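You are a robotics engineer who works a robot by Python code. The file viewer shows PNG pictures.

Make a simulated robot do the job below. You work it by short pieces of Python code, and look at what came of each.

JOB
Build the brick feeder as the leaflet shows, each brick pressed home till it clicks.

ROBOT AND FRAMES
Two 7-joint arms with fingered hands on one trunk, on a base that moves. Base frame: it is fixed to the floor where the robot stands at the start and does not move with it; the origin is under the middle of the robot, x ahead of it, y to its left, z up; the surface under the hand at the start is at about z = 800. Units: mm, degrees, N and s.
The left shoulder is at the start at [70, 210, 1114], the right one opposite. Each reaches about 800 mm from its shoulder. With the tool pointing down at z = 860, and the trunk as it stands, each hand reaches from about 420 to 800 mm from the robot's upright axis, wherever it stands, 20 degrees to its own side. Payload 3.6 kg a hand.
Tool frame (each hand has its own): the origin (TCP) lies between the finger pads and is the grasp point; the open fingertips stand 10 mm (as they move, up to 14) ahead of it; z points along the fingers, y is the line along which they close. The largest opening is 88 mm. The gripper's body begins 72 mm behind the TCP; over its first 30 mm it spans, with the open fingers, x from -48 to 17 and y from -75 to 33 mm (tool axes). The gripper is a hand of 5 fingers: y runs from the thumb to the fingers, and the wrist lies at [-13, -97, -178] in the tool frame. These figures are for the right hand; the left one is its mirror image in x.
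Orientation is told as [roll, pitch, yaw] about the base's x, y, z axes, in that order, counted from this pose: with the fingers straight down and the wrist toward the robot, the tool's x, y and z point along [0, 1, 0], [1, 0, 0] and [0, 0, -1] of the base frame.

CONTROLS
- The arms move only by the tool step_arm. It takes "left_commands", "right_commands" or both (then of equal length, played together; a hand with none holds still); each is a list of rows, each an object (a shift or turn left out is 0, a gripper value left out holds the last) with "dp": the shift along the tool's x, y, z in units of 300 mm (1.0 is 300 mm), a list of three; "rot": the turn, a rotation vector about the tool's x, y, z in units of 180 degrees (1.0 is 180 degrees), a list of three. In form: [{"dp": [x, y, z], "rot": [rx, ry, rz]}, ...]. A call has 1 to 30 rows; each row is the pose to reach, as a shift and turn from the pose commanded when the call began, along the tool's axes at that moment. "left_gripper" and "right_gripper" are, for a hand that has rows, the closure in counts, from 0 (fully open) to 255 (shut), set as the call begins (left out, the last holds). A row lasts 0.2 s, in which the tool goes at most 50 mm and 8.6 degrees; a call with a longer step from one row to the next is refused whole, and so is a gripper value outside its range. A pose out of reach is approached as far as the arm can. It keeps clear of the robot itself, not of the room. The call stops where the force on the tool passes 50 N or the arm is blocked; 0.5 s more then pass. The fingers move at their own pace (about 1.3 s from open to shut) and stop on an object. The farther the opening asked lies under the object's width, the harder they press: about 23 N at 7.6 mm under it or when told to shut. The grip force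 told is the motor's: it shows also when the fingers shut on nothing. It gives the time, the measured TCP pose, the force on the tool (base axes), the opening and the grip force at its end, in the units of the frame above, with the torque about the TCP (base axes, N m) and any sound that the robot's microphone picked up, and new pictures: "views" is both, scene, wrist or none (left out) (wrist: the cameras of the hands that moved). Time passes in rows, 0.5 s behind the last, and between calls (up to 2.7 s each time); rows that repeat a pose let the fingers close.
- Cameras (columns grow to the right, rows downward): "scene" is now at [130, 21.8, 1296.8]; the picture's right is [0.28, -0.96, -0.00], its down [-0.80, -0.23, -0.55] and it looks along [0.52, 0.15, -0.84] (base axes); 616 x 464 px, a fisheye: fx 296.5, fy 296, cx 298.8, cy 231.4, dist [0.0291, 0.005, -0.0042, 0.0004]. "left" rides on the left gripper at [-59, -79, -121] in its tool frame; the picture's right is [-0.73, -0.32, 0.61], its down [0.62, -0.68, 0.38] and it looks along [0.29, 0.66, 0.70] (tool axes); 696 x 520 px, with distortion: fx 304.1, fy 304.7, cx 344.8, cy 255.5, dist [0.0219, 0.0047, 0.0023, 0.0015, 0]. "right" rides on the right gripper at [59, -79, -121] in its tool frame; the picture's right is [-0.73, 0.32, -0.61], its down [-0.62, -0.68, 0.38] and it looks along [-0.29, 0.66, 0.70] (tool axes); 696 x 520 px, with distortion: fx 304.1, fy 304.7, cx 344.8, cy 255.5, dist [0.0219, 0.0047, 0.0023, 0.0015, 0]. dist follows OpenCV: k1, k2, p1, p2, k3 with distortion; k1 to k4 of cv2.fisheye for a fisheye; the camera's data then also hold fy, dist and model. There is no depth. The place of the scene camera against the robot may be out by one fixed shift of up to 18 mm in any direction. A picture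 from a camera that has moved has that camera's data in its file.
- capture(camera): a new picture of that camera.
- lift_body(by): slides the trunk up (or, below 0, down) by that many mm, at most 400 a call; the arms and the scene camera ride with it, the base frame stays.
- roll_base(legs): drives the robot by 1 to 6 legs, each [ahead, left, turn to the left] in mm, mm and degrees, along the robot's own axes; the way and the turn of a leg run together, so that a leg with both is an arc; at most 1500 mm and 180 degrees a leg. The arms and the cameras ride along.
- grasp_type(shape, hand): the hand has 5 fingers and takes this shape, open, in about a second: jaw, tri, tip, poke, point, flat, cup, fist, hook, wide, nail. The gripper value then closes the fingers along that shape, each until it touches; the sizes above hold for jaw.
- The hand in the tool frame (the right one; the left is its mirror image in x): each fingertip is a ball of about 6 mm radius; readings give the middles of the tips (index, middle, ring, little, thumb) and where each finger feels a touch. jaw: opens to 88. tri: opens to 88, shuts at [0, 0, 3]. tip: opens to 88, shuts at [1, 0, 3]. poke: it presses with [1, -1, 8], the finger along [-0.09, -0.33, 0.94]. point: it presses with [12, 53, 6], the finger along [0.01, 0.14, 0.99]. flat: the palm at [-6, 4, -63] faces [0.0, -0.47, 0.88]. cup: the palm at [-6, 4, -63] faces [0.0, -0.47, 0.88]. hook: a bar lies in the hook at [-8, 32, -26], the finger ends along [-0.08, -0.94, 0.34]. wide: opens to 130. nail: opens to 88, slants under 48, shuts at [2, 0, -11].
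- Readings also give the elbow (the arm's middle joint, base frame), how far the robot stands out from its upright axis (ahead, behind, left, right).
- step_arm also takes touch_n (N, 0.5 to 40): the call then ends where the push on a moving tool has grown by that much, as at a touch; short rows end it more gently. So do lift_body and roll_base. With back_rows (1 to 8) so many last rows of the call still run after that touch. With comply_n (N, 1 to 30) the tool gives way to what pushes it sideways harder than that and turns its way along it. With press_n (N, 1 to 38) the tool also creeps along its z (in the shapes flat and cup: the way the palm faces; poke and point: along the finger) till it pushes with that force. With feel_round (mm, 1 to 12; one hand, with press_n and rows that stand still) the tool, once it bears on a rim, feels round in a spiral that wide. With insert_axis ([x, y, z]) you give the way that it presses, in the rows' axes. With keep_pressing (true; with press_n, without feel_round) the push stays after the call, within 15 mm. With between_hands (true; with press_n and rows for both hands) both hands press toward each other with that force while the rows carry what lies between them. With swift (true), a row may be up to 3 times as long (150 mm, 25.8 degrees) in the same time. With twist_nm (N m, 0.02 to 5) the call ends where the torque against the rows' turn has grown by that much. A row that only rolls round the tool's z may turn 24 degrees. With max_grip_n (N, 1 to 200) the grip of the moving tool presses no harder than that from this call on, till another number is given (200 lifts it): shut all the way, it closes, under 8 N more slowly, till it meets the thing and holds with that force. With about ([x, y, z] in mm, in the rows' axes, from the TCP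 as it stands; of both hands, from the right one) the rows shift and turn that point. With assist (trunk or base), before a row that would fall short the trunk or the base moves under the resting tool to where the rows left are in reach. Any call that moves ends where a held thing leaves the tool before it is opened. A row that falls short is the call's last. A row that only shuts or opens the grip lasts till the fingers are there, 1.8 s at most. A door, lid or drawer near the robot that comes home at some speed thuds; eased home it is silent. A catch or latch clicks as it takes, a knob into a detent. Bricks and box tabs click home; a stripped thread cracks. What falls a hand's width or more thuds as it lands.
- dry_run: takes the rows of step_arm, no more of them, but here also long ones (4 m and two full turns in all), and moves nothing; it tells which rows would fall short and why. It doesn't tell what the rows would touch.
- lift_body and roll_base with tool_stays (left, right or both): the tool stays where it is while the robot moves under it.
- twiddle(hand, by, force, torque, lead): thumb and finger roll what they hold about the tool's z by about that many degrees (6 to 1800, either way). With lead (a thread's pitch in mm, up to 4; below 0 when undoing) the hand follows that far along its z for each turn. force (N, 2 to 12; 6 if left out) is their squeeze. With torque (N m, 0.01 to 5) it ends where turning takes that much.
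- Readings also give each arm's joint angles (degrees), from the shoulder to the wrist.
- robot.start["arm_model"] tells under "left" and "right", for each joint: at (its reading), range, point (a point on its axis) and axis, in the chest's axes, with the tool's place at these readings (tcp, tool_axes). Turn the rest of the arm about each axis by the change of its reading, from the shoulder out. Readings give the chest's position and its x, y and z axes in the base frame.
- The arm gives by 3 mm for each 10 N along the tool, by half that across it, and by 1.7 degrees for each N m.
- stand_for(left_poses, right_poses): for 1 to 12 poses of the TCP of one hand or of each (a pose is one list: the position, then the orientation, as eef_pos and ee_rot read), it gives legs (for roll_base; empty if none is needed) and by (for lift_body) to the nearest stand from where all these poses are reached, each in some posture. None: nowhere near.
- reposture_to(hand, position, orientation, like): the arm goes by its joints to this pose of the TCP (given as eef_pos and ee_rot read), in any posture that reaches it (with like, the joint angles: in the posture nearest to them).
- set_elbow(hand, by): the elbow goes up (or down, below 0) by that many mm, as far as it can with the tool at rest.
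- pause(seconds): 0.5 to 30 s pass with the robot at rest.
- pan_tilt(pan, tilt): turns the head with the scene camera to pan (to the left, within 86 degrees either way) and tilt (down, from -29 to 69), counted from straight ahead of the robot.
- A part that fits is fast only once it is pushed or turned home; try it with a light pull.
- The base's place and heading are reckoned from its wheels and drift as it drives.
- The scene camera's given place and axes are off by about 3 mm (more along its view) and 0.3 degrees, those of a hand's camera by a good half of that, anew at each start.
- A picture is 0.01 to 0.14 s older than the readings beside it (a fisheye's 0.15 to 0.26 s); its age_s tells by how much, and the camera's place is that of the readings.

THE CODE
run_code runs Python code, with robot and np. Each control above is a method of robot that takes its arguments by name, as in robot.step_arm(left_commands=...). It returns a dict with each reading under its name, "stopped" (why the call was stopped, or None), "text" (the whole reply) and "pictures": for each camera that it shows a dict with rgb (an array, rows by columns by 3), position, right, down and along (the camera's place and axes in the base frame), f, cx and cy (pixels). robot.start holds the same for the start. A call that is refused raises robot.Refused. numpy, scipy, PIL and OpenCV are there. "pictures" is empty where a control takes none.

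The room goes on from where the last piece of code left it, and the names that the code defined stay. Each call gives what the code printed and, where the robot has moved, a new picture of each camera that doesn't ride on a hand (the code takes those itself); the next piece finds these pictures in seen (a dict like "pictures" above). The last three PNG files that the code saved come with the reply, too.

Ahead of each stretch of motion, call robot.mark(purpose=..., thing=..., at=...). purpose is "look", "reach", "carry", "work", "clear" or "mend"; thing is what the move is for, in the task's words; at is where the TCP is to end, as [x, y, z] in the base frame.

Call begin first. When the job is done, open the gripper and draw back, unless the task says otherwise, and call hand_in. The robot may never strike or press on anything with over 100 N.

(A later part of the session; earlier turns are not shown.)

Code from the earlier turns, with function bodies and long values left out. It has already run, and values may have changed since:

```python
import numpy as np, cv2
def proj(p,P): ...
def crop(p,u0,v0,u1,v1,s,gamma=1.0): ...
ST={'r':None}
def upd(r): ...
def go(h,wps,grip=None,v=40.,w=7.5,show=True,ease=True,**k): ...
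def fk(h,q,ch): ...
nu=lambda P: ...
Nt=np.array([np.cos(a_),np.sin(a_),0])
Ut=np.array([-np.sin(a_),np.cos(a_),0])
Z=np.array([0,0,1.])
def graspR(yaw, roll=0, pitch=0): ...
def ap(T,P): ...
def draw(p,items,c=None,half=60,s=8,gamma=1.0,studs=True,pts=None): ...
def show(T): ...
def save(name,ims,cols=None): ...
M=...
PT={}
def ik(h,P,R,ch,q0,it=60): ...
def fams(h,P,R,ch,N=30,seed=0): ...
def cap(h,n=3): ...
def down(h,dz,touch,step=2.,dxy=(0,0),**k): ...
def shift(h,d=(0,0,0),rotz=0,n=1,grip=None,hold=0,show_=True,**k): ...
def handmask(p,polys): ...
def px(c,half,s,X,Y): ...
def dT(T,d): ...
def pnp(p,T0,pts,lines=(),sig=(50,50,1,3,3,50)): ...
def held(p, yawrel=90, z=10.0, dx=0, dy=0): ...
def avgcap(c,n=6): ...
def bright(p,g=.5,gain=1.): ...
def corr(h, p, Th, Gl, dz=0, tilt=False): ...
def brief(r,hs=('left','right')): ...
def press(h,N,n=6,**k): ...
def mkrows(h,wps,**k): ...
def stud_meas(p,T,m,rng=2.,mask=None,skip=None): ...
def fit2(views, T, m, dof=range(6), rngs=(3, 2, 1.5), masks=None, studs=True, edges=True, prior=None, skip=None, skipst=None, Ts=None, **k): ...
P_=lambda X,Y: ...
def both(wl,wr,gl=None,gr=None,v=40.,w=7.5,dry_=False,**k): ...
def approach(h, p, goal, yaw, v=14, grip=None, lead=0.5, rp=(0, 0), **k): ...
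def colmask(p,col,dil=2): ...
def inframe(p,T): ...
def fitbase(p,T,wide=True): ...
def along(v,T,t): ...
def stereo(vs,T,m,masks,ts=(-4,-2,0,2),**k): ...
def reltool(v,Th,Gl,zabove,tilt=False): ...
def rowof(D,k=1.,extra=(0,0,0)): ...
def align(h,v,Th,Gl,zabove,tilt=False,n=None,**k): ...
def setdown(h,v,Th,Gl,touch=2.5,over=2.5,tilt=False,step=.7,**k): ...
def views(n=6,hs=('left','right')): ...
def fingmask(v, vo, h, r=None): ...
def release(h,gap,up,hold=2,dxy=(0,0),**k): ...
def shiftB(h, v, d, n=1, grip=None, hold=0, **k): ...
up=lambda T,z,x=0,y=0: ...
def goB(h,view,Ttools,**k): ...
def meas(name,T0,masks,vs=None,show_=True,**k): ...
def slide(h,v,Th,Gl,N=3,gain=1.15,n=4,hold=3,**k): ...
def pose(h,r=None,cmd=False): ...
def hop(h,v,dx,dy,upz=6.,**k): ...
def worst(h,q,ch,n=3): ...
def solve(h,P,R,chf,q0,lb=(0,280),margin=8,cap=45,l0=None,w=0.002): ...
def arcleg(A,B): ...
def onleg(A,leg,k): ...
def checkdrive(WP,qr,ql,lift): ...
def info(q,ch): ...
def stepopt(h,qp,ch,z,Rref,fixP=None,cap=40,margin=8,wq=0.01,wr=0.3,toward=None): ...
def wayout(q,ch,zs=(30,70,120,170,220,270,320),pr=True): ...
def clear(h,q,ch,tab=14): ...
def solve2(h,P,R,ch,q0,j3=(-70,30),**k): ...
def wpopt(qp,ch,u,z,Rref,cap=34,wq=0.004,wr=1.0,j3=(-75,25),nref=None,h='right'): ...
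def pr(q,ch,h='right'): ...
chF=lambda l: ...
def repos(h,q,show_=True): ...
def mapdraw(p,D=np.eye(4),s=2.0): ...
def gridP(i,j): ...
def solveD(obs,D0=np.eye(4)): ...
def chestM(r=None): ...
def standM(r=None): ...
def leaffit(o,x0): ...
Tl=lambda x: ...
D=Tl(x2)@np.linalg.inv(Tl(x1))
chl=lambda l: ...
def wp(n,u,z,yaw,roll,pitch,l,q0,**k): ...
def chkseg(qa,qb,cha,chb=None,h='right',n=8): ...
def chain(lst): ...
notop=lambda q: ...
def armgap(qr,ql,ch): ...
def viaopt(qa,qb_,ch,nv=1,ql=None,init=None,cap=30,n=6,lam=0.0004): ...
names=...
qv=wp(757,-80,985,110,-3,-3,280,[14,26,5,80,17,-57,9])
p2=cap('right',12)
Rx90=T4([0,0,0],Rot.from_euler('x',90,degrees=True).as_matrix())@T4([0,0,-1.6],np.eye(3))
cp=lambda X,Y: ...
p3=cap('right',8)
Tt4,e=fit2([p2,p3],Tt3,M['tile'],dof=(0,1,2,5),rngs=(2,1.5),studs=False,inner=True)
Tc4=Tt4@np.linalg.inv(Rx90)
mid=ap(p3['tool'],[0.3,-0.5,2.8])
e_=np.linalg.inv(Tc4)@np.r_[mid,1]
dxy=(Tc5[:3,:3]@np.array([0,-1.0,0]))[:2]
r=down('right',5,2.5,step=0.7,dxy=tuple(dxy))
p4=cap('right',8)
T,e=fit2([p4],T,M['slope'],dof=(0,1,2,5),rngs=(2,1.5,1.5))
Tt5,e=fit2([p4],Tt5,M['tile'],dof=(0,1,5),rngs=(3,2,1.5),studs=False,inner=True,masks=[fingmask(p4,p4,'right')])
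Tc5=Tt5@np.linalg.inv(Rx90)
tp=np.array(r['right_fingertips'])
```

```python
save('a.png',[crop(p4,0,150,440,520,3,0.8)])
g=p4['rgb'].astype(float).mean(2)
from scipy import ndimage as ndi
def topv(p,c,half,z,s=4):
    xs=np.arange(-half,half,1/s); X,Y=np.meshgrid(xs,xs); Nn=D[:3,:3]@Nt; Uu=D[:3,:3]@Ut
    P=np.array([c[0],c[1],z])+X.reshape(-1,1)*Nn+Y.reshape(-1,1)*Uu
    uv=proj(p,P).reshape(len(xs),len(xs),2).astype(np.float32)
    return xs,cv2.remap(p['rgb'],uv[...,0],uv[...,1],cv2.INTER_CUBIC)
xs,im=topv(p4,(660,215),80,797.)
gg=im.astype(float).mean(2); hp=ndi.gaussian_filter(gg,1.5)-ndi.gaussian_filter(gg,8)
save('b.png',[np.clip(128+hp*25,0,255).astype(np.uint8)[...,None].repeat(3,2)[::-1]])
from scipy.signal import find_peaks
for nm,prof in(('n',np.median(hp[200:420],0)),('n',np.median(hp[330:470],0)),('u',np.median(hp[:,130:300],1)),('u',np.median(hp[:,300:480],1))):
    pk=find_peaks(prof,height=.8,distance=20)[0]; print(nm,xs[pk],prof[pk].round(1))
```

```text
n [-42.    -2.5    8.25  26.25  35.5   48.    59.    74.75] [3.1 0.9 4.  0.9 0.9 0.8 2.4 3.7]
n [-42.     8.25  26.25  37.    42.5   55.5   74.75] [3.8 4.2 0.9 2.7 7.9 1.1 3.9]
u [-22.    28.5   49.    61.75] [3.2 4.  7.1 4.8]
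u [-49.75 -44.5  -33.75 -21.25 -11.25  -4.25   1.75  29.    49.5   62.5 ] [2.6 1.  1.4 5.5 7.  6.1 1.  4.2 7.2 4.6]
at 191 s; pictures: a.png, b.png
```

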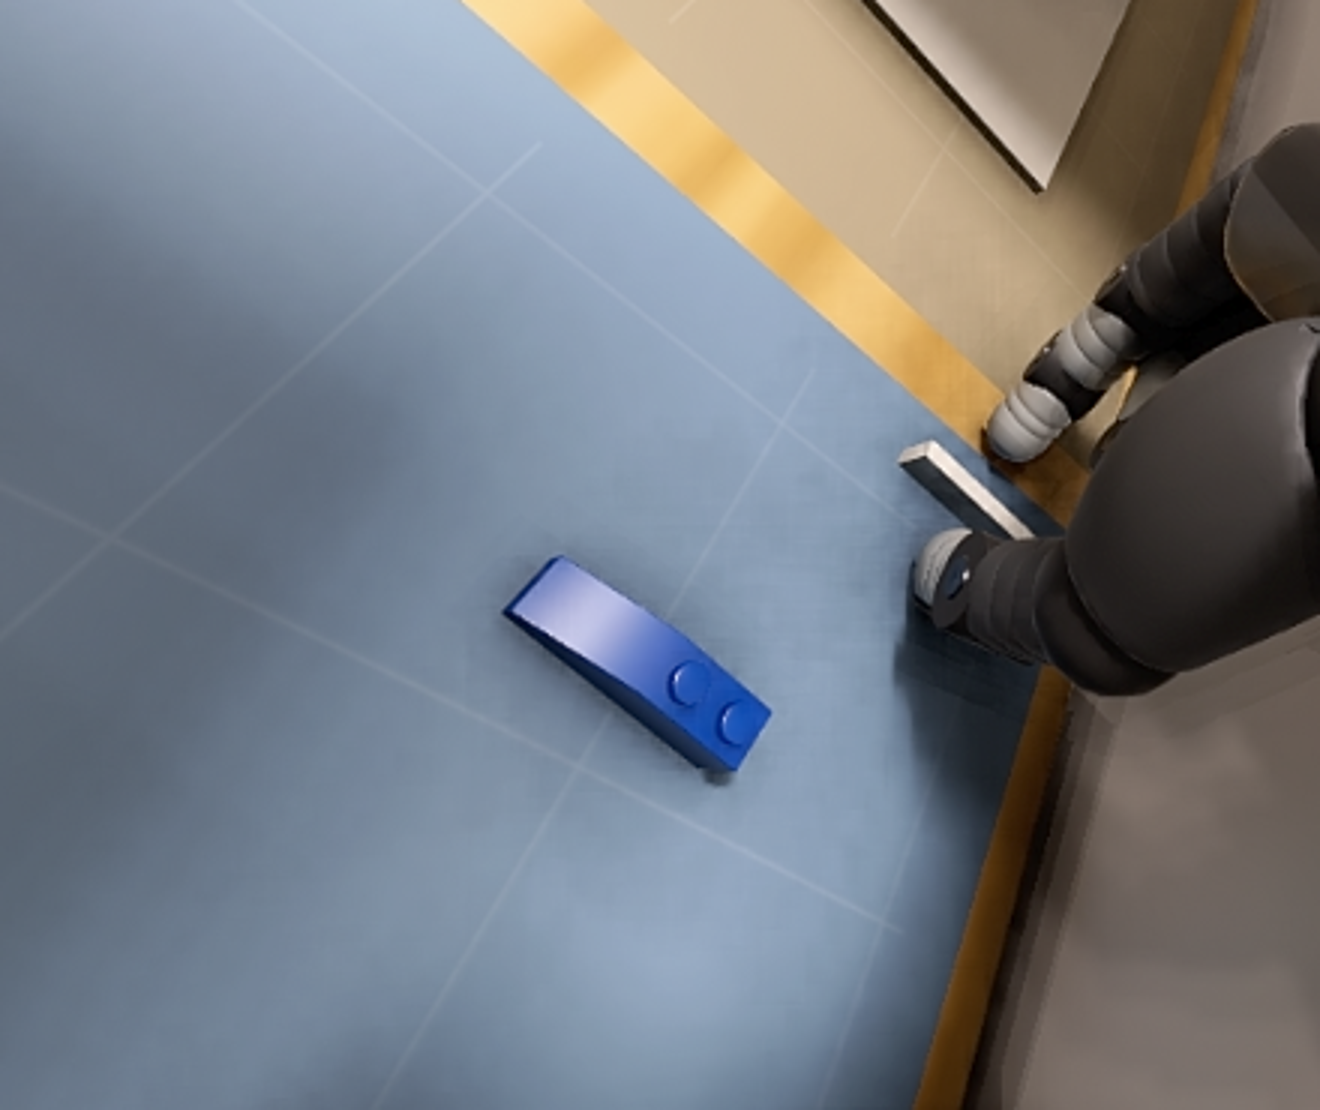

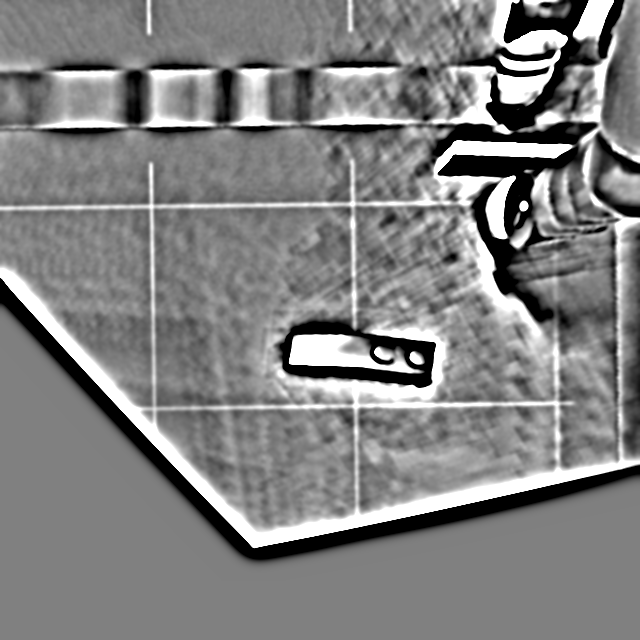

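```python
d=Tc5[:3,:3]@np.array([0,-1.0,0]); e=p4['tool'][:3,:3].T@d
row={'dp':[float(x)/300 for x in e]}
r=upd(robot.step_arm(right_commands=[row]*2)); 
r=upd(robot.step_arm(right_commands=[{'dp':[0,0,0]}]*8,right_gripper=255,max_grip_n=4,press_n=2.5)); brief(r,('right',))
p5=cap('right',8)
save('a.png',[draw(p5,[(Tt5,M['tile'])],half=60,s=9,gamma=.7)])
```

```text
t=193.2 stopped=None
 right pos [682.3, 266.2, 810.4] rot [-9.3, -0.2, 113.6] F [0.2, 1.0, 3.4] M [0.07, -0.01, 0.01] gap 0.0 grip 3.8 q [31, 29, -16, 33, 21, -28, 8]
   tips [[1.2, 4.5, 4.5], [-7.1, -3.1, -46.1], [0.3, -5.4, 3.5]]
  > right_mean force: [-0.23, 0.31, 2.59]
  > right_touch: [[2.2, 3.9, 4.9], -, -, -, [0.8, -1.8, 2.7]]
at 193 s; pictures: scene, a.png
```

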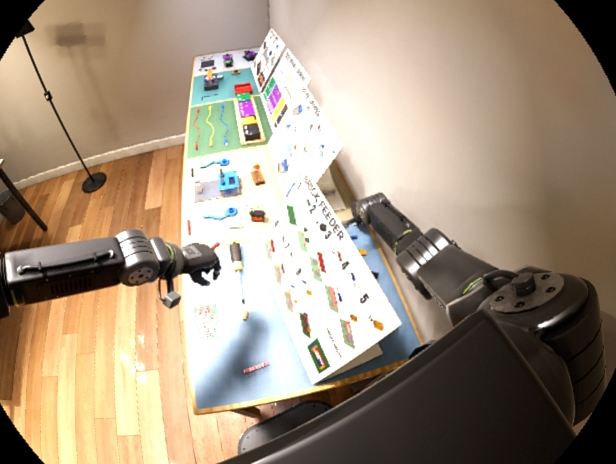

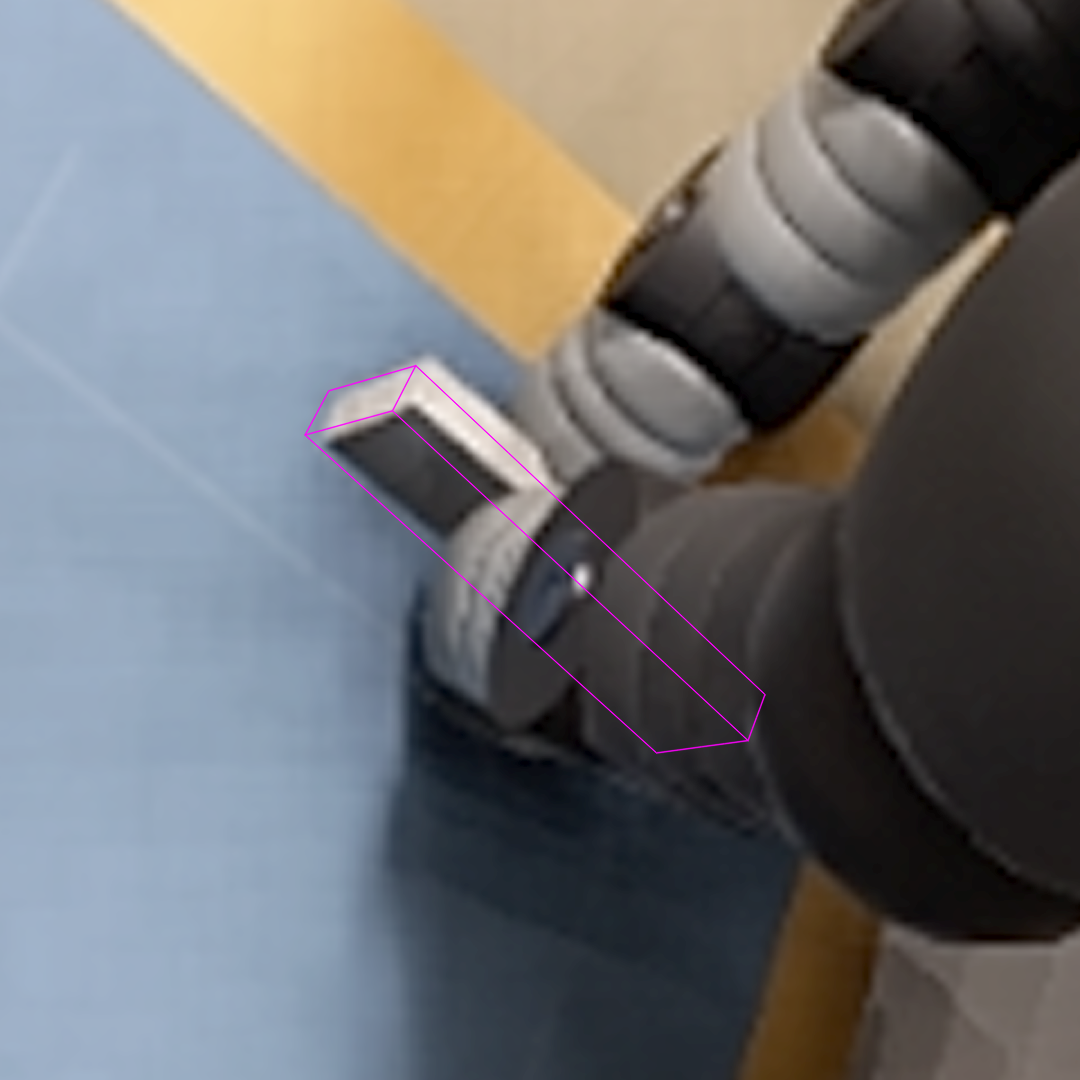

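```python
r=shift('right',(0,0,4),n=2,hold=1)
p6=cap('right',8)
c0=(np.array(proj(p5,ap(Tc5,[-12,0,2])))).ravel(); print(c0)
def cr(p,c=c0,h=28,s=12,g=.7): return crop(p,int(c[0])-h,int(c[1])-h,int(c[0])+h,int(c[1])+h,s,g)
save('a.png',[cr(p5),cr(p6)])
```

```text
t=194.2 stopped=None
 right pos [685.4, 266.6, 814.2] rot [-9.3, -0.1, 113.6] F [-0.4, 0.7, -0.1] M [-0.01, 0.0, -0.03] gap 0.0 grip 3.3 q [30, 29, -15, 36, 20, -30, 8]
   tips [[0.8, 6.2, 4.1], [-7.9, -2.9, -44.9], [0.3, -5.4, 3.5]]
  > right_touch: [[1.4, 1.8, 3.4], -, -, -, [0.3, -1.0, 3.1]]
[312.12 305.07]
at 194 s; pictures: scene, a.png
```

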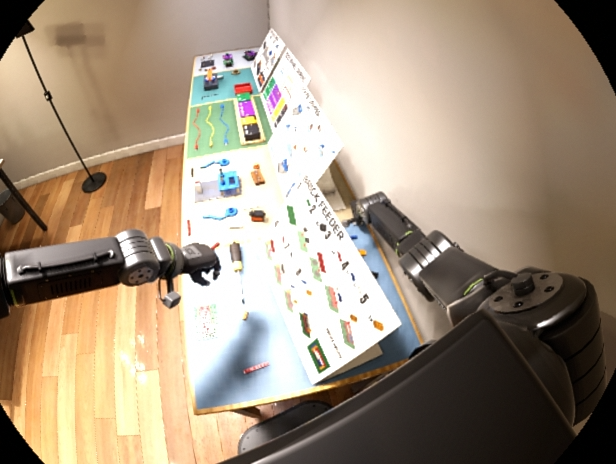

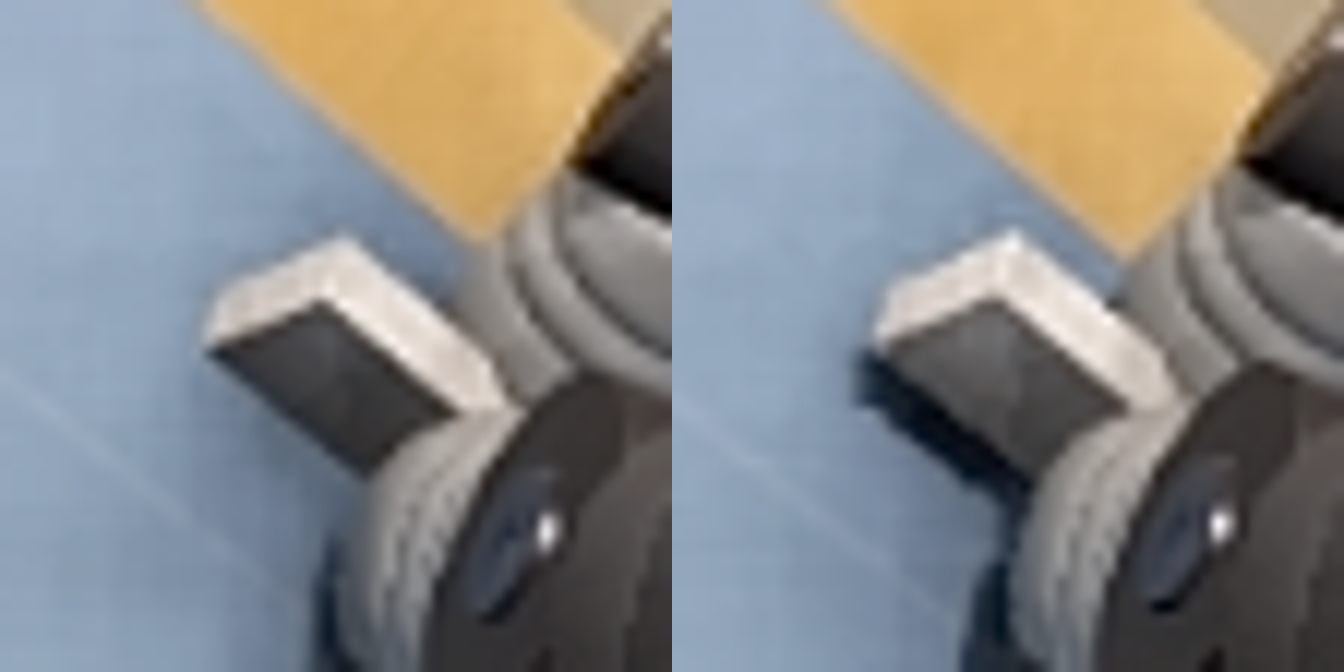

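```python
r=upd(robot.pause(seconds=3)); brief(r,('right',))
p7=cap('right',8)
save('a.png',[cr(p6),cr(p7)])
```

```text
t=197.2 stopped=None
 right pos [685.5, 266.7, 814.3] rot [-9.3, -0.1, 113.6] F [-0.3, -0.2, -0.4] M [0.04, 0.0, 0.02] gap 0.0 grip 3.5 q [30, 29, -15, 36, 20, -30, 8]
   tips [[0.8, 6.2, 4.1], [-7.9, -2.9, -44.9], [0.5, -5.2, 2.2]]
  > right_mean force: [-0.05, -0.02, -0.04]
  > right_touch: [[1.5, 2.2, 3.9], -, -, -, [1.3, -0.8, 3.6]]
at 197 s; pictures: scene, a.png
```

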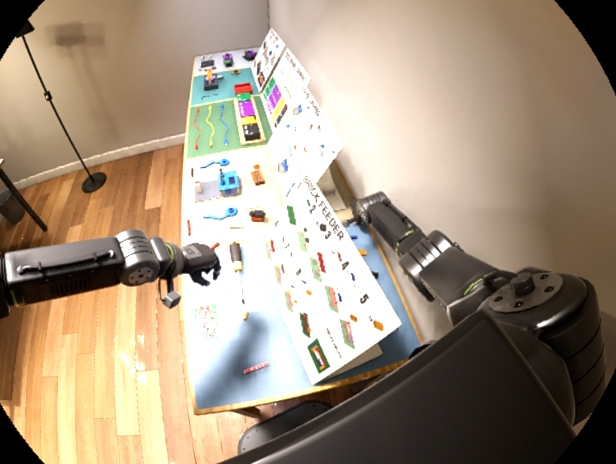

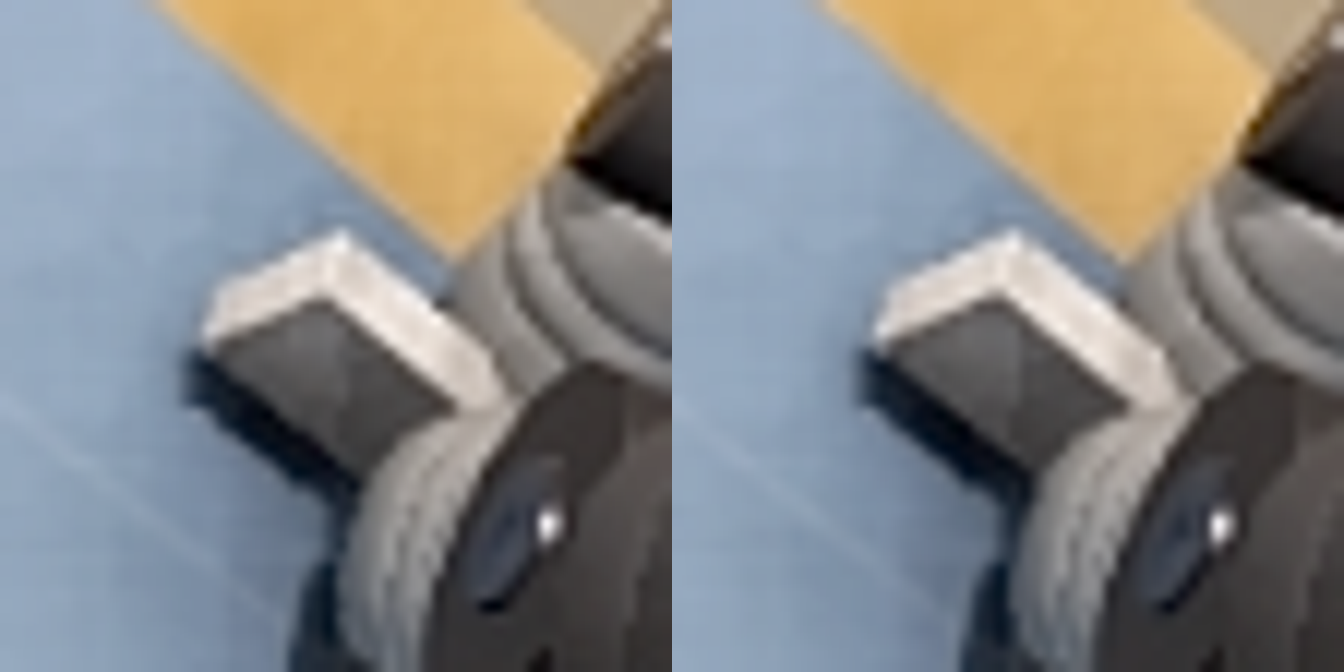

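```python
print(ST['r']['trunk travel left (down, up)'])
for (n_,u_) in [(330,-185),(300,-400),(345,-360)]:
  for yaw in (150,180,205):
    for l in (200,280):
        fs=fams('right',n_*Nt+u_*Ut+810*Z,graspR(yaw,-9,0),chl(l),N=14)
        out=[(clear('right',q,chl(l))[0][:120].min(),q,mg) for q,mg in fs]
        out.sort(key=lambda o:-min(o[0],2*o[2]))
        print(n_,u_,yaw,l,' | '.join('%s c%d m%d'%(np.round(q).astype(int).tolist(),c,mg) for c,q,mg in out[:2]))
```

```text
[-888.0, 52.0]
330 -185 150 200 [66, 10, -120, 67, -154, 41, -100] c51 m9 | [49, 14, -89, 67, 16, -48, 56] c-14 m33
330 -185 150 280 [42, 3, -85, 39, 10, -31, 55] c62 m25 | [32, -1, -55, 39, -3, -32, 34] c53 m21
330 -185 180 200 [64, 16, -115, 65, -139, 19, -144] c33 m24 | [44, 18, -77, 65, 41, -33, 0] c-32 m40
330 -185 180 280 [47, 5, -98, 35, 70, -12, -14] c63 m28 | [42, 5, -80, 35, 61, -17, -23] c56 m27
330 -185 205 200 [64, 14, -113, 55, -60, 19, 117] c30 m33 | [76, 4, -147, 55, -152, -13, -122] c71 m0
330 -185 205 280 
300 -400 150 200 [-4, 0, -51, 94, -29, -64, 31] c64 m17 | [-4, -1, -50, 94, 150, 64, -150] c67 m13
300 -400 150 280 [0, -2, -52, 75, 146, 51, -138] c70 m17 | [12, 5, -72, 75, -24, -58, 58] c14 m23
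300 -400 180 200 [5, 11, -56, 98, -2, -55, 5] c5 m25
300 -400 180 280 [4, 6, -54, 78, -5, -39, 4] c31 m28 | [15, 12, -72, 78, -5, -40, 25] c-16 m34
300 -400 205 200 [8, 13, -53, 96, -156, 53, 150] c-14 m7 | [49, 20, -106, 96, -160, 36, -154] c-20 m4
300 -400 205 280 [40, 15, -104, 76, 17, -25, 21] c21 m37 | [9, 9, -54, 76, -153, 39, 141] c4 m11
345 -360 150 200 [-2, 6, -46, 98, 159, 62, -153] c28 m5 | [7, 13, -58, 98, -17, -66, 40] c-6 m14
345 -360 150 280 [1, 5, -48, 79, 154, 48, -143] c45 m10 | [15, 13, -72, 79, -18, -55, 58] c-18 m25
345 -360 180 200 [20, 25, -69, 100, 7, -51, 19] c-45 m30
345 -360 180 280 [17, 19, -70, 81, 2, -37, 20] c-17 m42
345 -360 205 200 [55, 28, -110, 97, -156, 29, -156] c-16 m7 | [51, 28, -105, 97, 27, -30, 18] c-23 m41
345 -360 205 280 [46, 21, -110, 77, 19, -18, 24] c14 m36 | [63, 9, -140, 77, 157, 19, -85] c75 m6
at 197 s; pictures: none, as the robot has not moved
```

```python
ch=chl(280)
qS,mg=ik('right',330*Nt-175*Ut+850*Z,graspR(145,-9,0),ch,np.array([36,0,-70,48,0,-35,50.])); print(mg); pr(qS,ch)
qS0,mg=ik('right',330*Nt-175*Ut+808*Z,graspR(145,-9,0),ch,qS); print(mg); pr(qS0,ch)
qln=np.array(ST['r']['left_joint angles']); pr(qln,ch,'left')
for (n_,u_,yaw) in [(150,-330,75),(120,-380,90),(90,-400,100)]:
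    qlr,mg=ik('left',n_*Nt+u_*Ut+1038*Z,graspR(yaw,0,0),ch,qln); pr(qlr,ch,'left'); print(mg,armgap(qS,qlr,ch).min())
qlr,mg=ik('left',130*Nt-350*Ut+1038*Z,graspR(85,0,0),ch,qln)
qup=np.array(ST['r']['right_joint angles'])
V=viaopt(qv,qS,ch,nv=1,ql=qlr,init=[np.array([30,20,-30,105,10,-60,30.])],cap=24,n=8,lam=0.002)
chain([(qup,280),(qv,280)]+[(q,280) for q in V]+[(qS,280)])
```

```text
29.841887442190522
     [ 41   7 -77  52   8 -43  53] [ 330. -175.  850.] [ -9.  -0. 145.] elbow/LF1:48 ua4/LF1:61 fa0/LF1:70 h8/T:80 fa1/LF1:81 el [ 591. -396. 1166.]
21.2333003435747
     [ 41  -2 -79  32   6 -31  55] [ 330. -175.  808.] [ -9.  -0. 145.] h8/T:38 index/T:41 h13/T:42 h17/T:44 thumb/T:44 el [ 547. -412. 1165.]
     [  88   24 -121   99   72  -22   15] [ 349. -269. 1038.] [ 0. -0. 57.] h8/LF1:206 index/LF1:206 h9/LF1:218 h10/LF1:222 h11/LF1:232 el [  56. -455. 1369.]
     [ 70  63 -99 111  71 -31  -1] [ 150. -330. 1038.] [-0. -0. 75.] h8/T:269 h13/T:271 index/T:272 h17/T:274 thumb/T:274 el [ -61. -627. 1332.]
32.929473737177574 127.21412153697787
     [ 65  74 -98 122  48 -32  28] [ 120. -380. 1038.] [-0.  0. 90.] h8/T:269 h13/T:271 index/T:272 h17/T:274 thumb/T:274 el [ -73. -687. 1341.]
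21.95495497904045 167.919212936345
     [ 61  80 -97 125  39 -33  41] [  90. -400. 1038.] [ -0.   0. 100.] h8/T:269 h13/T:271 index/T:272 h17/T:274 thumb/T:274 el [ -75. -716. 1351.]
19.32029166741073 203.36221386220313
via clearance 24
     [ 30  29 -15  36  20 -30   8] [779. -55. 856.] [ -9.  -0. 111.] h12/wall:10 h7/wall:10 wrA/wall:12 h4/wall:13 h15/wall:15 el [ 734. -408. 1172.]
        seg k=0.00 h12/wall:10 h7/wall:10 wrA/wall:12
     [ 13  27  10  82  18 -60   5] [758. -80. 985.] [ -3.  -3. 110.] wrA/wall:15 elbow/wall:15 fa0/wall:18 fa1/wall:20 ua4/wall:20 el [ 754. -478. 1135.]
        seg k=0.00 wrA/wall:15 elbow/wall:15 fa0/wall:18
     [ 43  23 -25  79  10 -52  22] [ 498.   40. 1173.] [ -5. -27. 129.] elbow/LF1:72 elbow/wall:82 ua4/LF1:85 ua4/wall:87 ua3/wall:94 el [ 687. -362. 1202.]
        seg k=0.75 elbow/LF1:45 ua4/LF1:58 fa0/LF1:61
     [ 41   7 -77  52   8 -43  53] [ 330. -175.  850.] [ -9.  -0. 145.] elbow/LF1:48 ua4/LF1:61 fa0/LF1:70 h8/T:80 fa1/LF1:81 el [ 591. -396. 1166.]
at 197 s; pictures: none, as the robot has not moved
```

```python
def fine(qs,ch,h='right',n=8,ql=None):
    for a,b in zip(qs,qs[1:]):
        for k in np.linspace(0,1,n+1)[1:]:
            q=np.array(a)+k*(np.array(b)-np.array(a)); c,t,R=clear(h,q,ch); c=c.reshape(4,-1)
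            print('  k%.2f'%k,np.r_[nu(t)[0],t[2]].round(),' '.join('%s:%s %d'%(nm,names[int(c[i].argmin())],c[i].min()) for i,nm in enumerate(['LF1','LF2','wall','T'])),'' if ql is None else 'gap %d'%armgap(q,ql,ch).min())
        print()
fine([qup,qv,V[0],qS],ch,ql=qlr)
```

```text
k0.12 [766. -53. 866.] LF1:elbow 58 LF2:h5 91 wall:wrA 19 T:h8 96 gap 443
  k0.25 [757. -53. 879.] LF1:elbow 55 LF2:h5 79 wall:wrA 24 T:h8 109 gap 443
  k0.38 [750. -54. 893.] LF1:cam2 46 LF2:h5 70 wall:wrA 26 T:h8 124 gap 443
  k0.50 [747. -56. 909.] LF1:cam2 36 LF2:h5 64 wall:elbow 25 T:h8 140 gap 443
  k0.62 [746. -60. 927.] LF1:cam2 30 LF2:h5 61 wall:elbow 23 T:h8 158 gap 443
  k0.75 [748. -65. 945.] LF1:cam2 30 LF2:h5 62 wall:elbow 20 T:h8 177 gap 442
  k0.88 [752. -71. 965.] LF1:cam2 37 LF2:h9 64 wall:elbow 17 T:h8 196 gap 442
  k1.00 [758. -80. 985.] LF1:elbow 44 LF2:h9 69 wall:wrA 15 T:h8 216 gap 442

  k0.12 [ 724.  -57. 1003.] LF1:elbow 40 LF2:h8 31 wall:elbow 23 T:h17 235 gap 441
  k0.25 [ 690.  -35. 1023.] LF1:elbow 39 LF2:index 24 wall:elbow 32 T:h17 253 gap 440
  k0.38 [ 656.  -17. 1045.] LF1:h16 38 LF2:h12 38 wall:elbow 41 T:h17 273 gap 439
  k0.50 [ 623.   -0. 1069.] LF1:h17 24 LF2:h12 73 wall:elbow 49 T:h17 294 gap 438
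  k0.62 [ 591.   14. 1094.] LF1:thumb 38 LF2:h15 112 wall:elbow 58 T:elbow 314 gap 423
  k0.75 [ 559.   25. 1120.] LF1:elbow 54 LF2:h15 152 wall:elbow 66 T:elbow 324 gap 408
  k0.88 [ 528.   34. 1146.] LF1:elbow 62 LF2:h15 192 wall:elbow 74 T:elbow 335 gap 394
  k1.00 [ 498.   40. 1173.] LF1:elbow 72 LF2:h15 232 wall:elbow 82 T:elbow 348 gap 380

  k0.12 [ 459.   22. 1125.] LF1:elbow 64 LF2:h15 241 wall:elbow 95 T:elbow 342 gap 335
  k0.25 [ 424.   -1. 1078.] LF1:elbow 57 LF2:h15 249 wall:elbow 108 T:h17 300 gap 290
  k0.38 [ 395.  -28. 1033.] LF1:elbow 51 LF2:h15 256 wall:elbow 120 T:h17 258 gap 248
  k0.50 [372. -57. 990.] LF1:elbow 47 LF2:h15 262 wall:ua0 129 T:h17 218 gap 210
  k0.62 [354. -87. 950.] LF1:elbow 45 LF2:h12 267 wall:ua0 132 T:h17 181 gap 179
  k0.75 [ 341. -118.  914.] LF1:elbow 45 LF2:h12 272 wall:ua0 136 T:h17 146 gap 158
  k0.88 [ 333. -148.  880.] LF1:elbow 46 LF2:h12 276 wall:ua0 139 T:h8 111 gap 148
  k1.00 [ 330. -175.  850.] LF1:elbow 48 LF2:h12 283 wall:ua0 142 T:h8 80 gap 150
at 197 s; pictures: none, as the robot has not moved
```

```python
for qx in ([36,25,-22,98,10,-62,20],[32,26,-28,100,10,-64,22]):
    qx=np.array(qx,float); pr(qx,ch); fine([qv,qx,qS],ch,ql=qlr)
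```

```text
[ 36  25 -22  98  10 -62  20] [ 490.  -20. 1198.] [ -7. -28. 134.] elbow/LF1:56 elbow/wall:65 ua4/LF1:69 ua4/wall:70 ua3/wall:80 el [ 704. -387. 1180.]
  k0.12 [ 724.  -61. 1009.] LF1:elbow 41 LF2:h8 35 wall:elbow 21 T:h17 241 gap 441
  k0.25 [ 690.  -45. 1035.] LF1:elbow 40 LF2:index 36 wall:elbow 28 T:h17 265 gap 441
  k0.38 [ 655.  -33. 1062.] LF1:elbow 40 LF2:h12 58 wall:elbow 34 T:h17 289 gap 440
  k0.50 [ 621.  -23. 1089.] LF1:thumb 25 LF2:h12 94 wall:elbow 40 T:elbow 298 gap 433
  k0.62 [ 587.  -18. 1117.] LF1:elbow 43 LF2:h15 136 wall:elbow 47 T:elbow 304 gap 413
  k0.75 [ 554.  -15. 1144.] LF1:elbow 46 LF2:h15 177 wall:elbow 53 T:elbow 310 gap 393
  k0.88 [ 522.  -16. 1171.] LF1:elbow 51 LF2:h15 218 wall:elbow 59 T:elbow 318 gap 375
  k1.00 [ 490.  -20. 1198.] LF1:elbow 56 LF2:h15 258 wall:elbow 65 T:elbow 325 gap 358

  k0.12 [ 449.  -30. 1146.] LF1:elbow 47 LF2:h15 265 wall:elbow 80 T:elbow 322 gap 312
  k0.25 [ 412.  -46. 1096.] LF1:elbow 41 LF2:h15 275 wall:elbow 95 T:h17 318 gap 269
  k0.38 [ 381.  -67. 1047.] LF1:elbow 37 LF2:h15 282 wall:elbow 109 T:h17 273 gap 227
  k0.50 [ 357.  -90. 1001.] LF1:elbow 35 LF2:h12 287 wall:elbow 124 T:h17 229 gap 190
  k0.62 [ 340. -115.  957.] LF1:elbow 35 LF2:h12 289 wall:ua0 131 T:h17 188 gap 161
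  k0.75 [ 330. -138.  917.] LF1:elbow 38 LF2:h12 289 wall:ua0 134 T:h8 150 gap 144
  k0.88 [ 327. -159.  881.] LF1:elbow 42 LF2:h12 286 wall:ua0 138 T:h8 112 gap 141
  k1.00 [ 330. -175.  850.] LF1:elbow 48 LF2:h12 283 wall:ua0 142 T:h8 80 gap 150

     [ 32  26 -28 100  10 -64  22] [ 469.  -59. 1138.] [ -9. -21. 138.] elbow/LF1:46 elbow/wall:58 ua4/LF1:59 ua4/wall:63 fa0/LF1:72 el [ 710. -402. 1167.]
  k0.12 [ 721.  -65. 1004.] LF1:cam2 40 LF2:h8 39 wall:elbow 20 T:h17 237 gap 442
  k0.25 [ 683.  -54. 1024.] LF1:elbow 39 LF2:h8 43 wall:elbow 26 T:h17 255 gap 441
  k0.38 [ 646.  -46. 1044.] LF1:h17 27 LF2:h12 62 wall:elbow 32 T:h17 274 gap 440
  k0.50 [ 609.  -42. 1064.] LF1:thumb 0 LF2:h12 96 wall:elbow 37 T:h17 292 gap 413
  k0.62 [ 572.  -41. 1084.] LF1:thumb 24 LF2:h12 135 wall:elbow 43 T:elbow 298 gap 387
  k0.75 [ 537.  -44. 1103.] LF1:elbow 41 LF2:h12 176 wall:elbow 48 T:elbow 302 gap 362
  k0.88 [ 502.  -50. 1121.] LF1:elbow 44 LF2:h15 216 wall:elbow 53 T:elbow 307 gap 337
  k1.00 [ 469.  -59. 1138.] LF1:elbow 46 LF2:h15 254 wall:elbow 58 T:elbow 313 gap 313

  k0.12 [ 435.  -69. 1094.] LF1:elbow 38 LF2:h15 263 wall:elbow 74 T:elbow 311 gap 275
  k0.25 [ 404.  -83. 1051.] LF1:elbow 32 LF2:h12 271 wall:elbow 89 T:h17 278 gap 239
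  k0.38 [ 378. -100. 1011.] LF1:elbow 28 LF2:h12 278 wall:elbow 104 T:h17 240 gap 206
  k0.50 [ 357. -118.  972.] LF1:elbow 27 LF2:h12 283 wall:elbow 120 T:h17 203 gap 176
  k0.62 [ 342. -136.  936.] LF1:elbow 29 LF2:h12 287 wall:ua0 129 T:h8 169 gap 155
  k0.75 [ 333. -153.  904.] LF1:elbow 33 LF2:h12 287 wall:ua0 134 T:h8 135 gap 144
  k0.88 [ 329. -166.  875.] LF1:elbow 40 LF2:h12 286 wall:ua0 138 T:h8 105 gap 143
  k1.00 [ 330. -175.  850.] LF1:elbow 48 LF2:h12 283 wall:ua0 142 T:h8 80 gap 150
at 197 s; pictures: none, as the robot has not moved
```

```python
qX=np.array([41,25,-18,94,10,-59,18.]); pr(qX,ch); chkseg(qv,qX,ch,n=16); print(min(clear('right',qv+k*(qX-qv),ch)[0][:80].min() for k in np.linspace(0,1,17))); chkseg(qX,qS,ch,n=12)
robot.mark(purpose='clear',thing='left hand out of the way of the white tile',at=[float(x) for x in ap(D,fk('left',qlr,ch)[2])])
repos('left',qlr)
robot.mark(purpose='carry',thing='white 1x4 tile',at=[float(x) for x in ap(D,fk('right',qS0,ch)[2])])
r=upd(robot.lift_body(by=42)); 
repos('right',qv); p8=cap('right',6)
save('a.png',[cr(p7),cr(p8)])
```

```text
[ 41  25 -18  94  10 -59  18] [ 517.   16. 1251.] [ -7. -34. 131.] elbow/wall:68 elbow/LF1:72 ua4/wall:73 ua3/wall:83 ua4/LF1:85 el [ 701. -369. 1198.]
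        seg k=0.00 wrA/wall:15 elbow/wall:15 fa0/wall:18
23.281223981443198
        seg k=0.67 elbow/LF1:42 ua4/LF1:55 fa0/LF1:62
t=199.8 stopped=None
 left pos [229.9, -281.2, 995.6] rot [0.0, -0.1, 87.5] F [0.2, -0.8, -0.9] M [0.03, 0.0, -0.03] gap 5.5 grip 0.0 q [65, 68, -96, 116, 56, -32, 17]
   tips [[-1.0, 9.3, 3.0], [6.8, -2.3, -39.4], [-0.2, -10.3, 3.3]]
  > right_touch: [[1.1, 2.0, 3.0], -, -, -, [1.6, -1.2, 2.7]]
   asked [ 68  68 -99 116  57 -32  18]
t=203.4 stopped=None
 right pos [676.7, 232.4, 985.8] rot [-2.9, -2.9, 112.7] F [-0.5, -0.5, -0.2] M [-0.01, -0.03, 0.02] gap 0.0 grip 2.6 q [12, 28, 10, 82, 18, -60, 6]
   tips [[0.8, 6.2, 4.1], [-7.9, -2.9, -44.9], [0.5, -5.2, 2.2]]
  > right_touch: [[0.6, 2.3, 2.9], -, -, -, [0.9, -1.0, 3.1]]
   asked [ 13  27  10  82  18 -60   5]
at 203 s; pictures: scene, a.png
```

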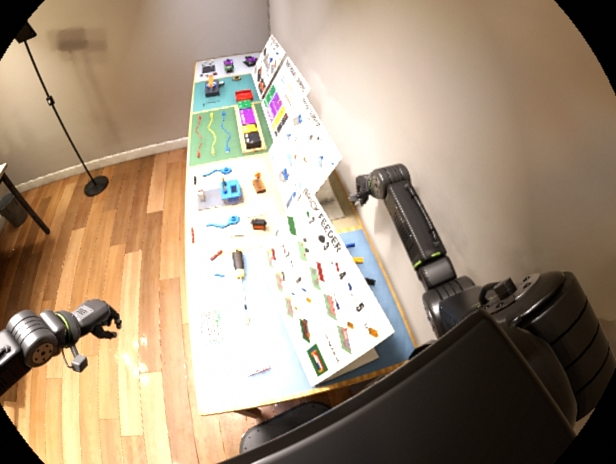

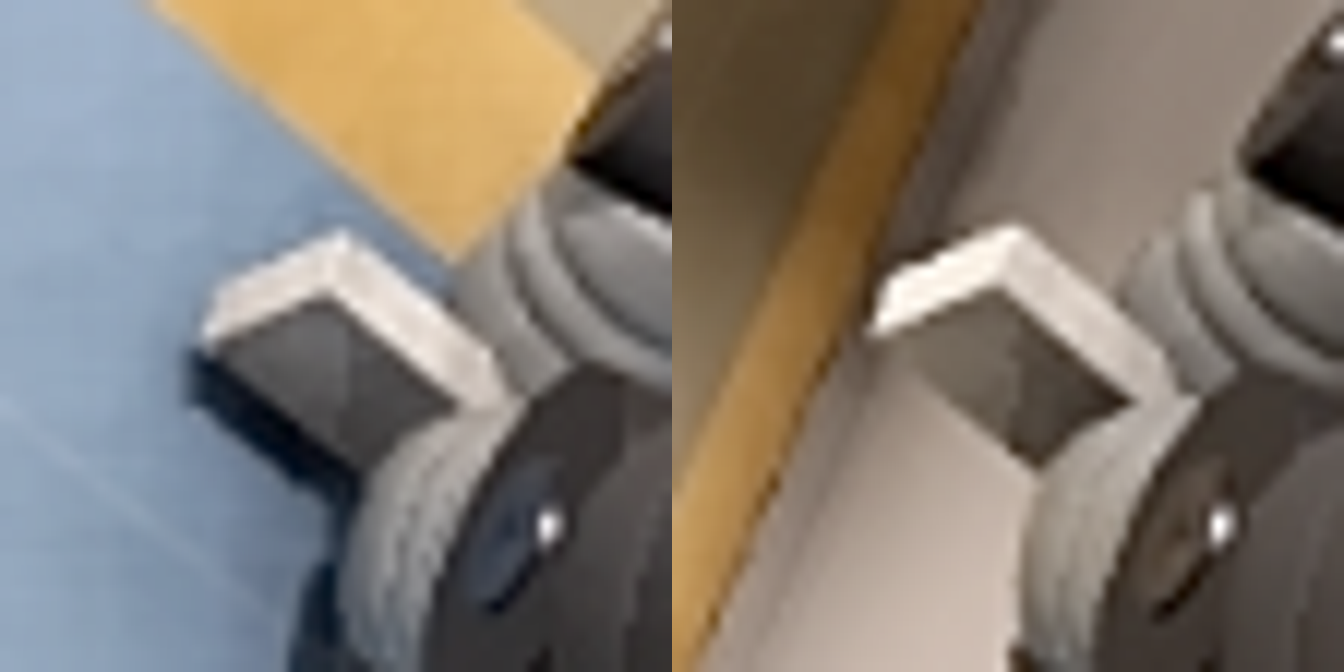

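```python
qX=np.array([38,25,-20,98,10,-61,19.]); print(min(clear('right',qv+k*(qX-qv),ch)[0][:80].min() for k in np.linspace(0,1,25)))
repos('right',qX); pX=cap('right',2)
repos('right',qS); p9=cap('right',8); pl9=cap('left',4)
save('a.png',[cr(p8),cr(p9)]); save('b.png',[mapdraw(p9,D,2)])
```

```text
27.62564789402918
t=205.3 stopped=None
 right pos [412.3, 183.6, 1233.8] rot [-7.5, -31.4, 136.0] F [-1.0, 0.8, -0.7] M [-0.02, 0.01, -0.04] gap 0.0 grip 3.6 q [51, 42, -45, 99, 15, -57, 42]
   tips [[0.8, 6.2, 4.1], [-7.4, -2.8, -46.4], [-0.2, -4.6, 2.8]]
  > right_touch: [[1.1, 3.5, 4.5], -, -, -, [0.6, -1.1, 3.3]]
   asked [ 38  25 -20  98  10 -61  19]
t=207.0 stopped=None
 right pos [330.7, -39.0, 851.9] rot [-9.2, -0.1, 147.6] F [0.5, 0.4, -0.8] M [0.0, 0.0, -0.03] gap 0.0 grip 3.2 q [40, 6, -74, 52, 6, -44, 51]
   tips [[0.8, 6.2, 4.1], [-7.4, -2.8, -46.4], [0.3, -4.7, 1.7]]
  > right_touch: [[0.6, 1.7, 3.2], -, -, -, [0.3, -1.1, 3.3]]
   asked [ 41   7 -77  52   8 -43  53]
at 207 s; pictures: scene, a.png, b.png
```

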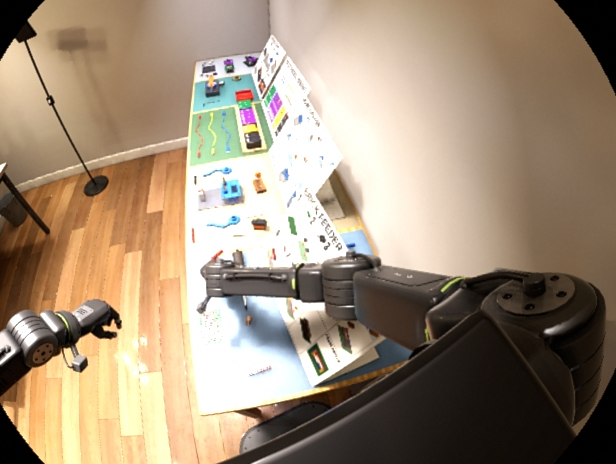

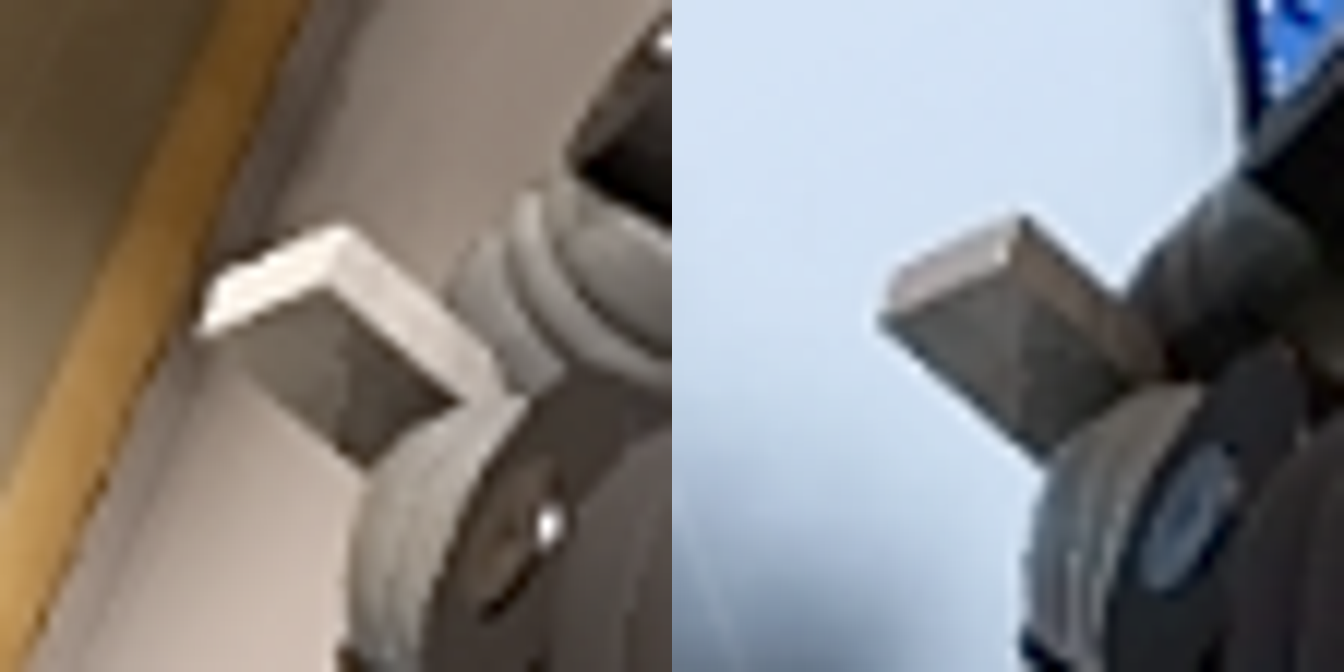

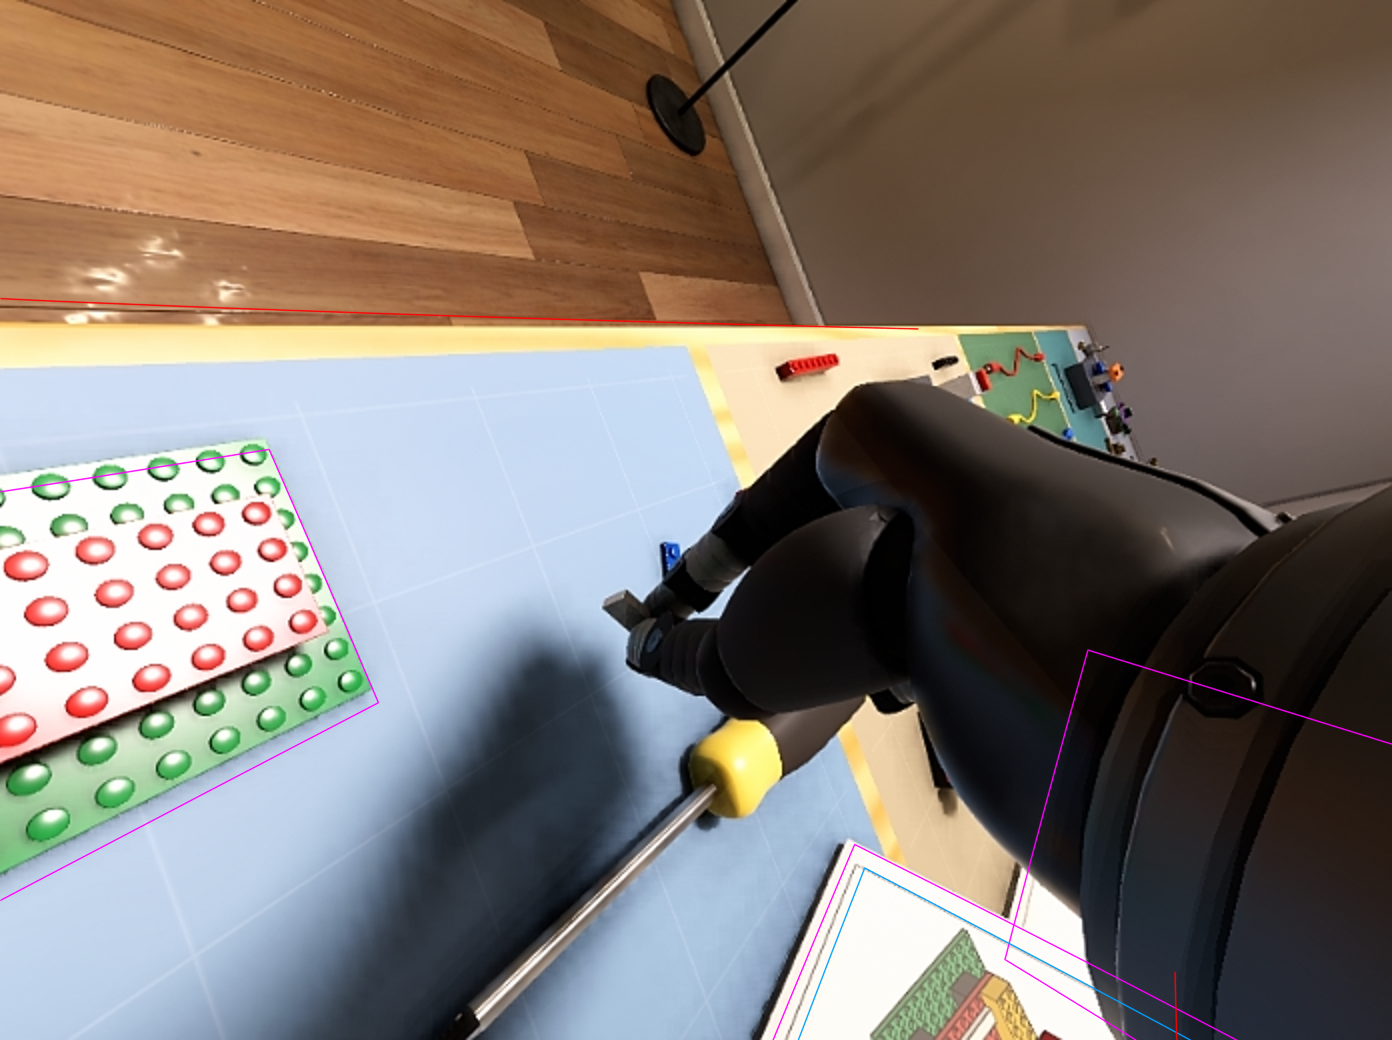

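```python
pr(np.array([51,42,-45,99,15,-57,42.]),ch)
p0,Ra=pose('right')
r=go('right',[(p0+[0,0,-36],Ra)],v=14)
r=down('right',9,2.0,step=1.0)
p10=cap('right',6)
save('a.png',[cr(p9),cr(p10)])
```

```text
[ 51  42 -45  99  15 -57  42] [ 499.   -9. 1238.] [ -8. -32. 134.] elbow/wall:0 ua4/wall:5 ua3/wall:27 ua2/wall:48 ua1/wall:70 el [ 768. -356. 1256.]
t=209.0 stopped=None
 right pos [333.3, -38.8, 814.0] rot [-9.1, 0.1, 147.4] F [0.3, -0.5, -0.3] M [-0.02, 0.02, 0.01] gap 0.0 grip 2.9 q [39, 0, -74, 37, 4, -34, 52]
   tips [[0.8, 6.2, 4.1], [-6.4, -2.9, -45.0], [0.3, -4.7, 1.7]]
  > right_touch: [[0.0, 3.1, 3.0], -, -, -, [1.1, -0.3, 2.6]]
t=210.8 stopped=stopped in row 6 (right hand): the force on the tool changed by as much as was asked; the commanded pose now lies on the row's line, as far along as the tool got
 right pos [333.8, -38.7, 811.1] rot [-9.1, 0.1, 147.4] F [0.4, 0.0, 1.4] M [-0.01, -0.02, 0.03] gap 0.0 grip 2.9 q [39, -1, -74, 34, 3, -33, 52]
   tips [[0.8, 6.2, 4.1], [-6.4, -2.9, -45.0], [0.3, -4.7, 1.7]]
  > right_touch: [[1.7, 3.7, 4.9], -, -, -, [1.4, 0.2, 2.9]]
at 211 s; pictures: scene, a.png
```

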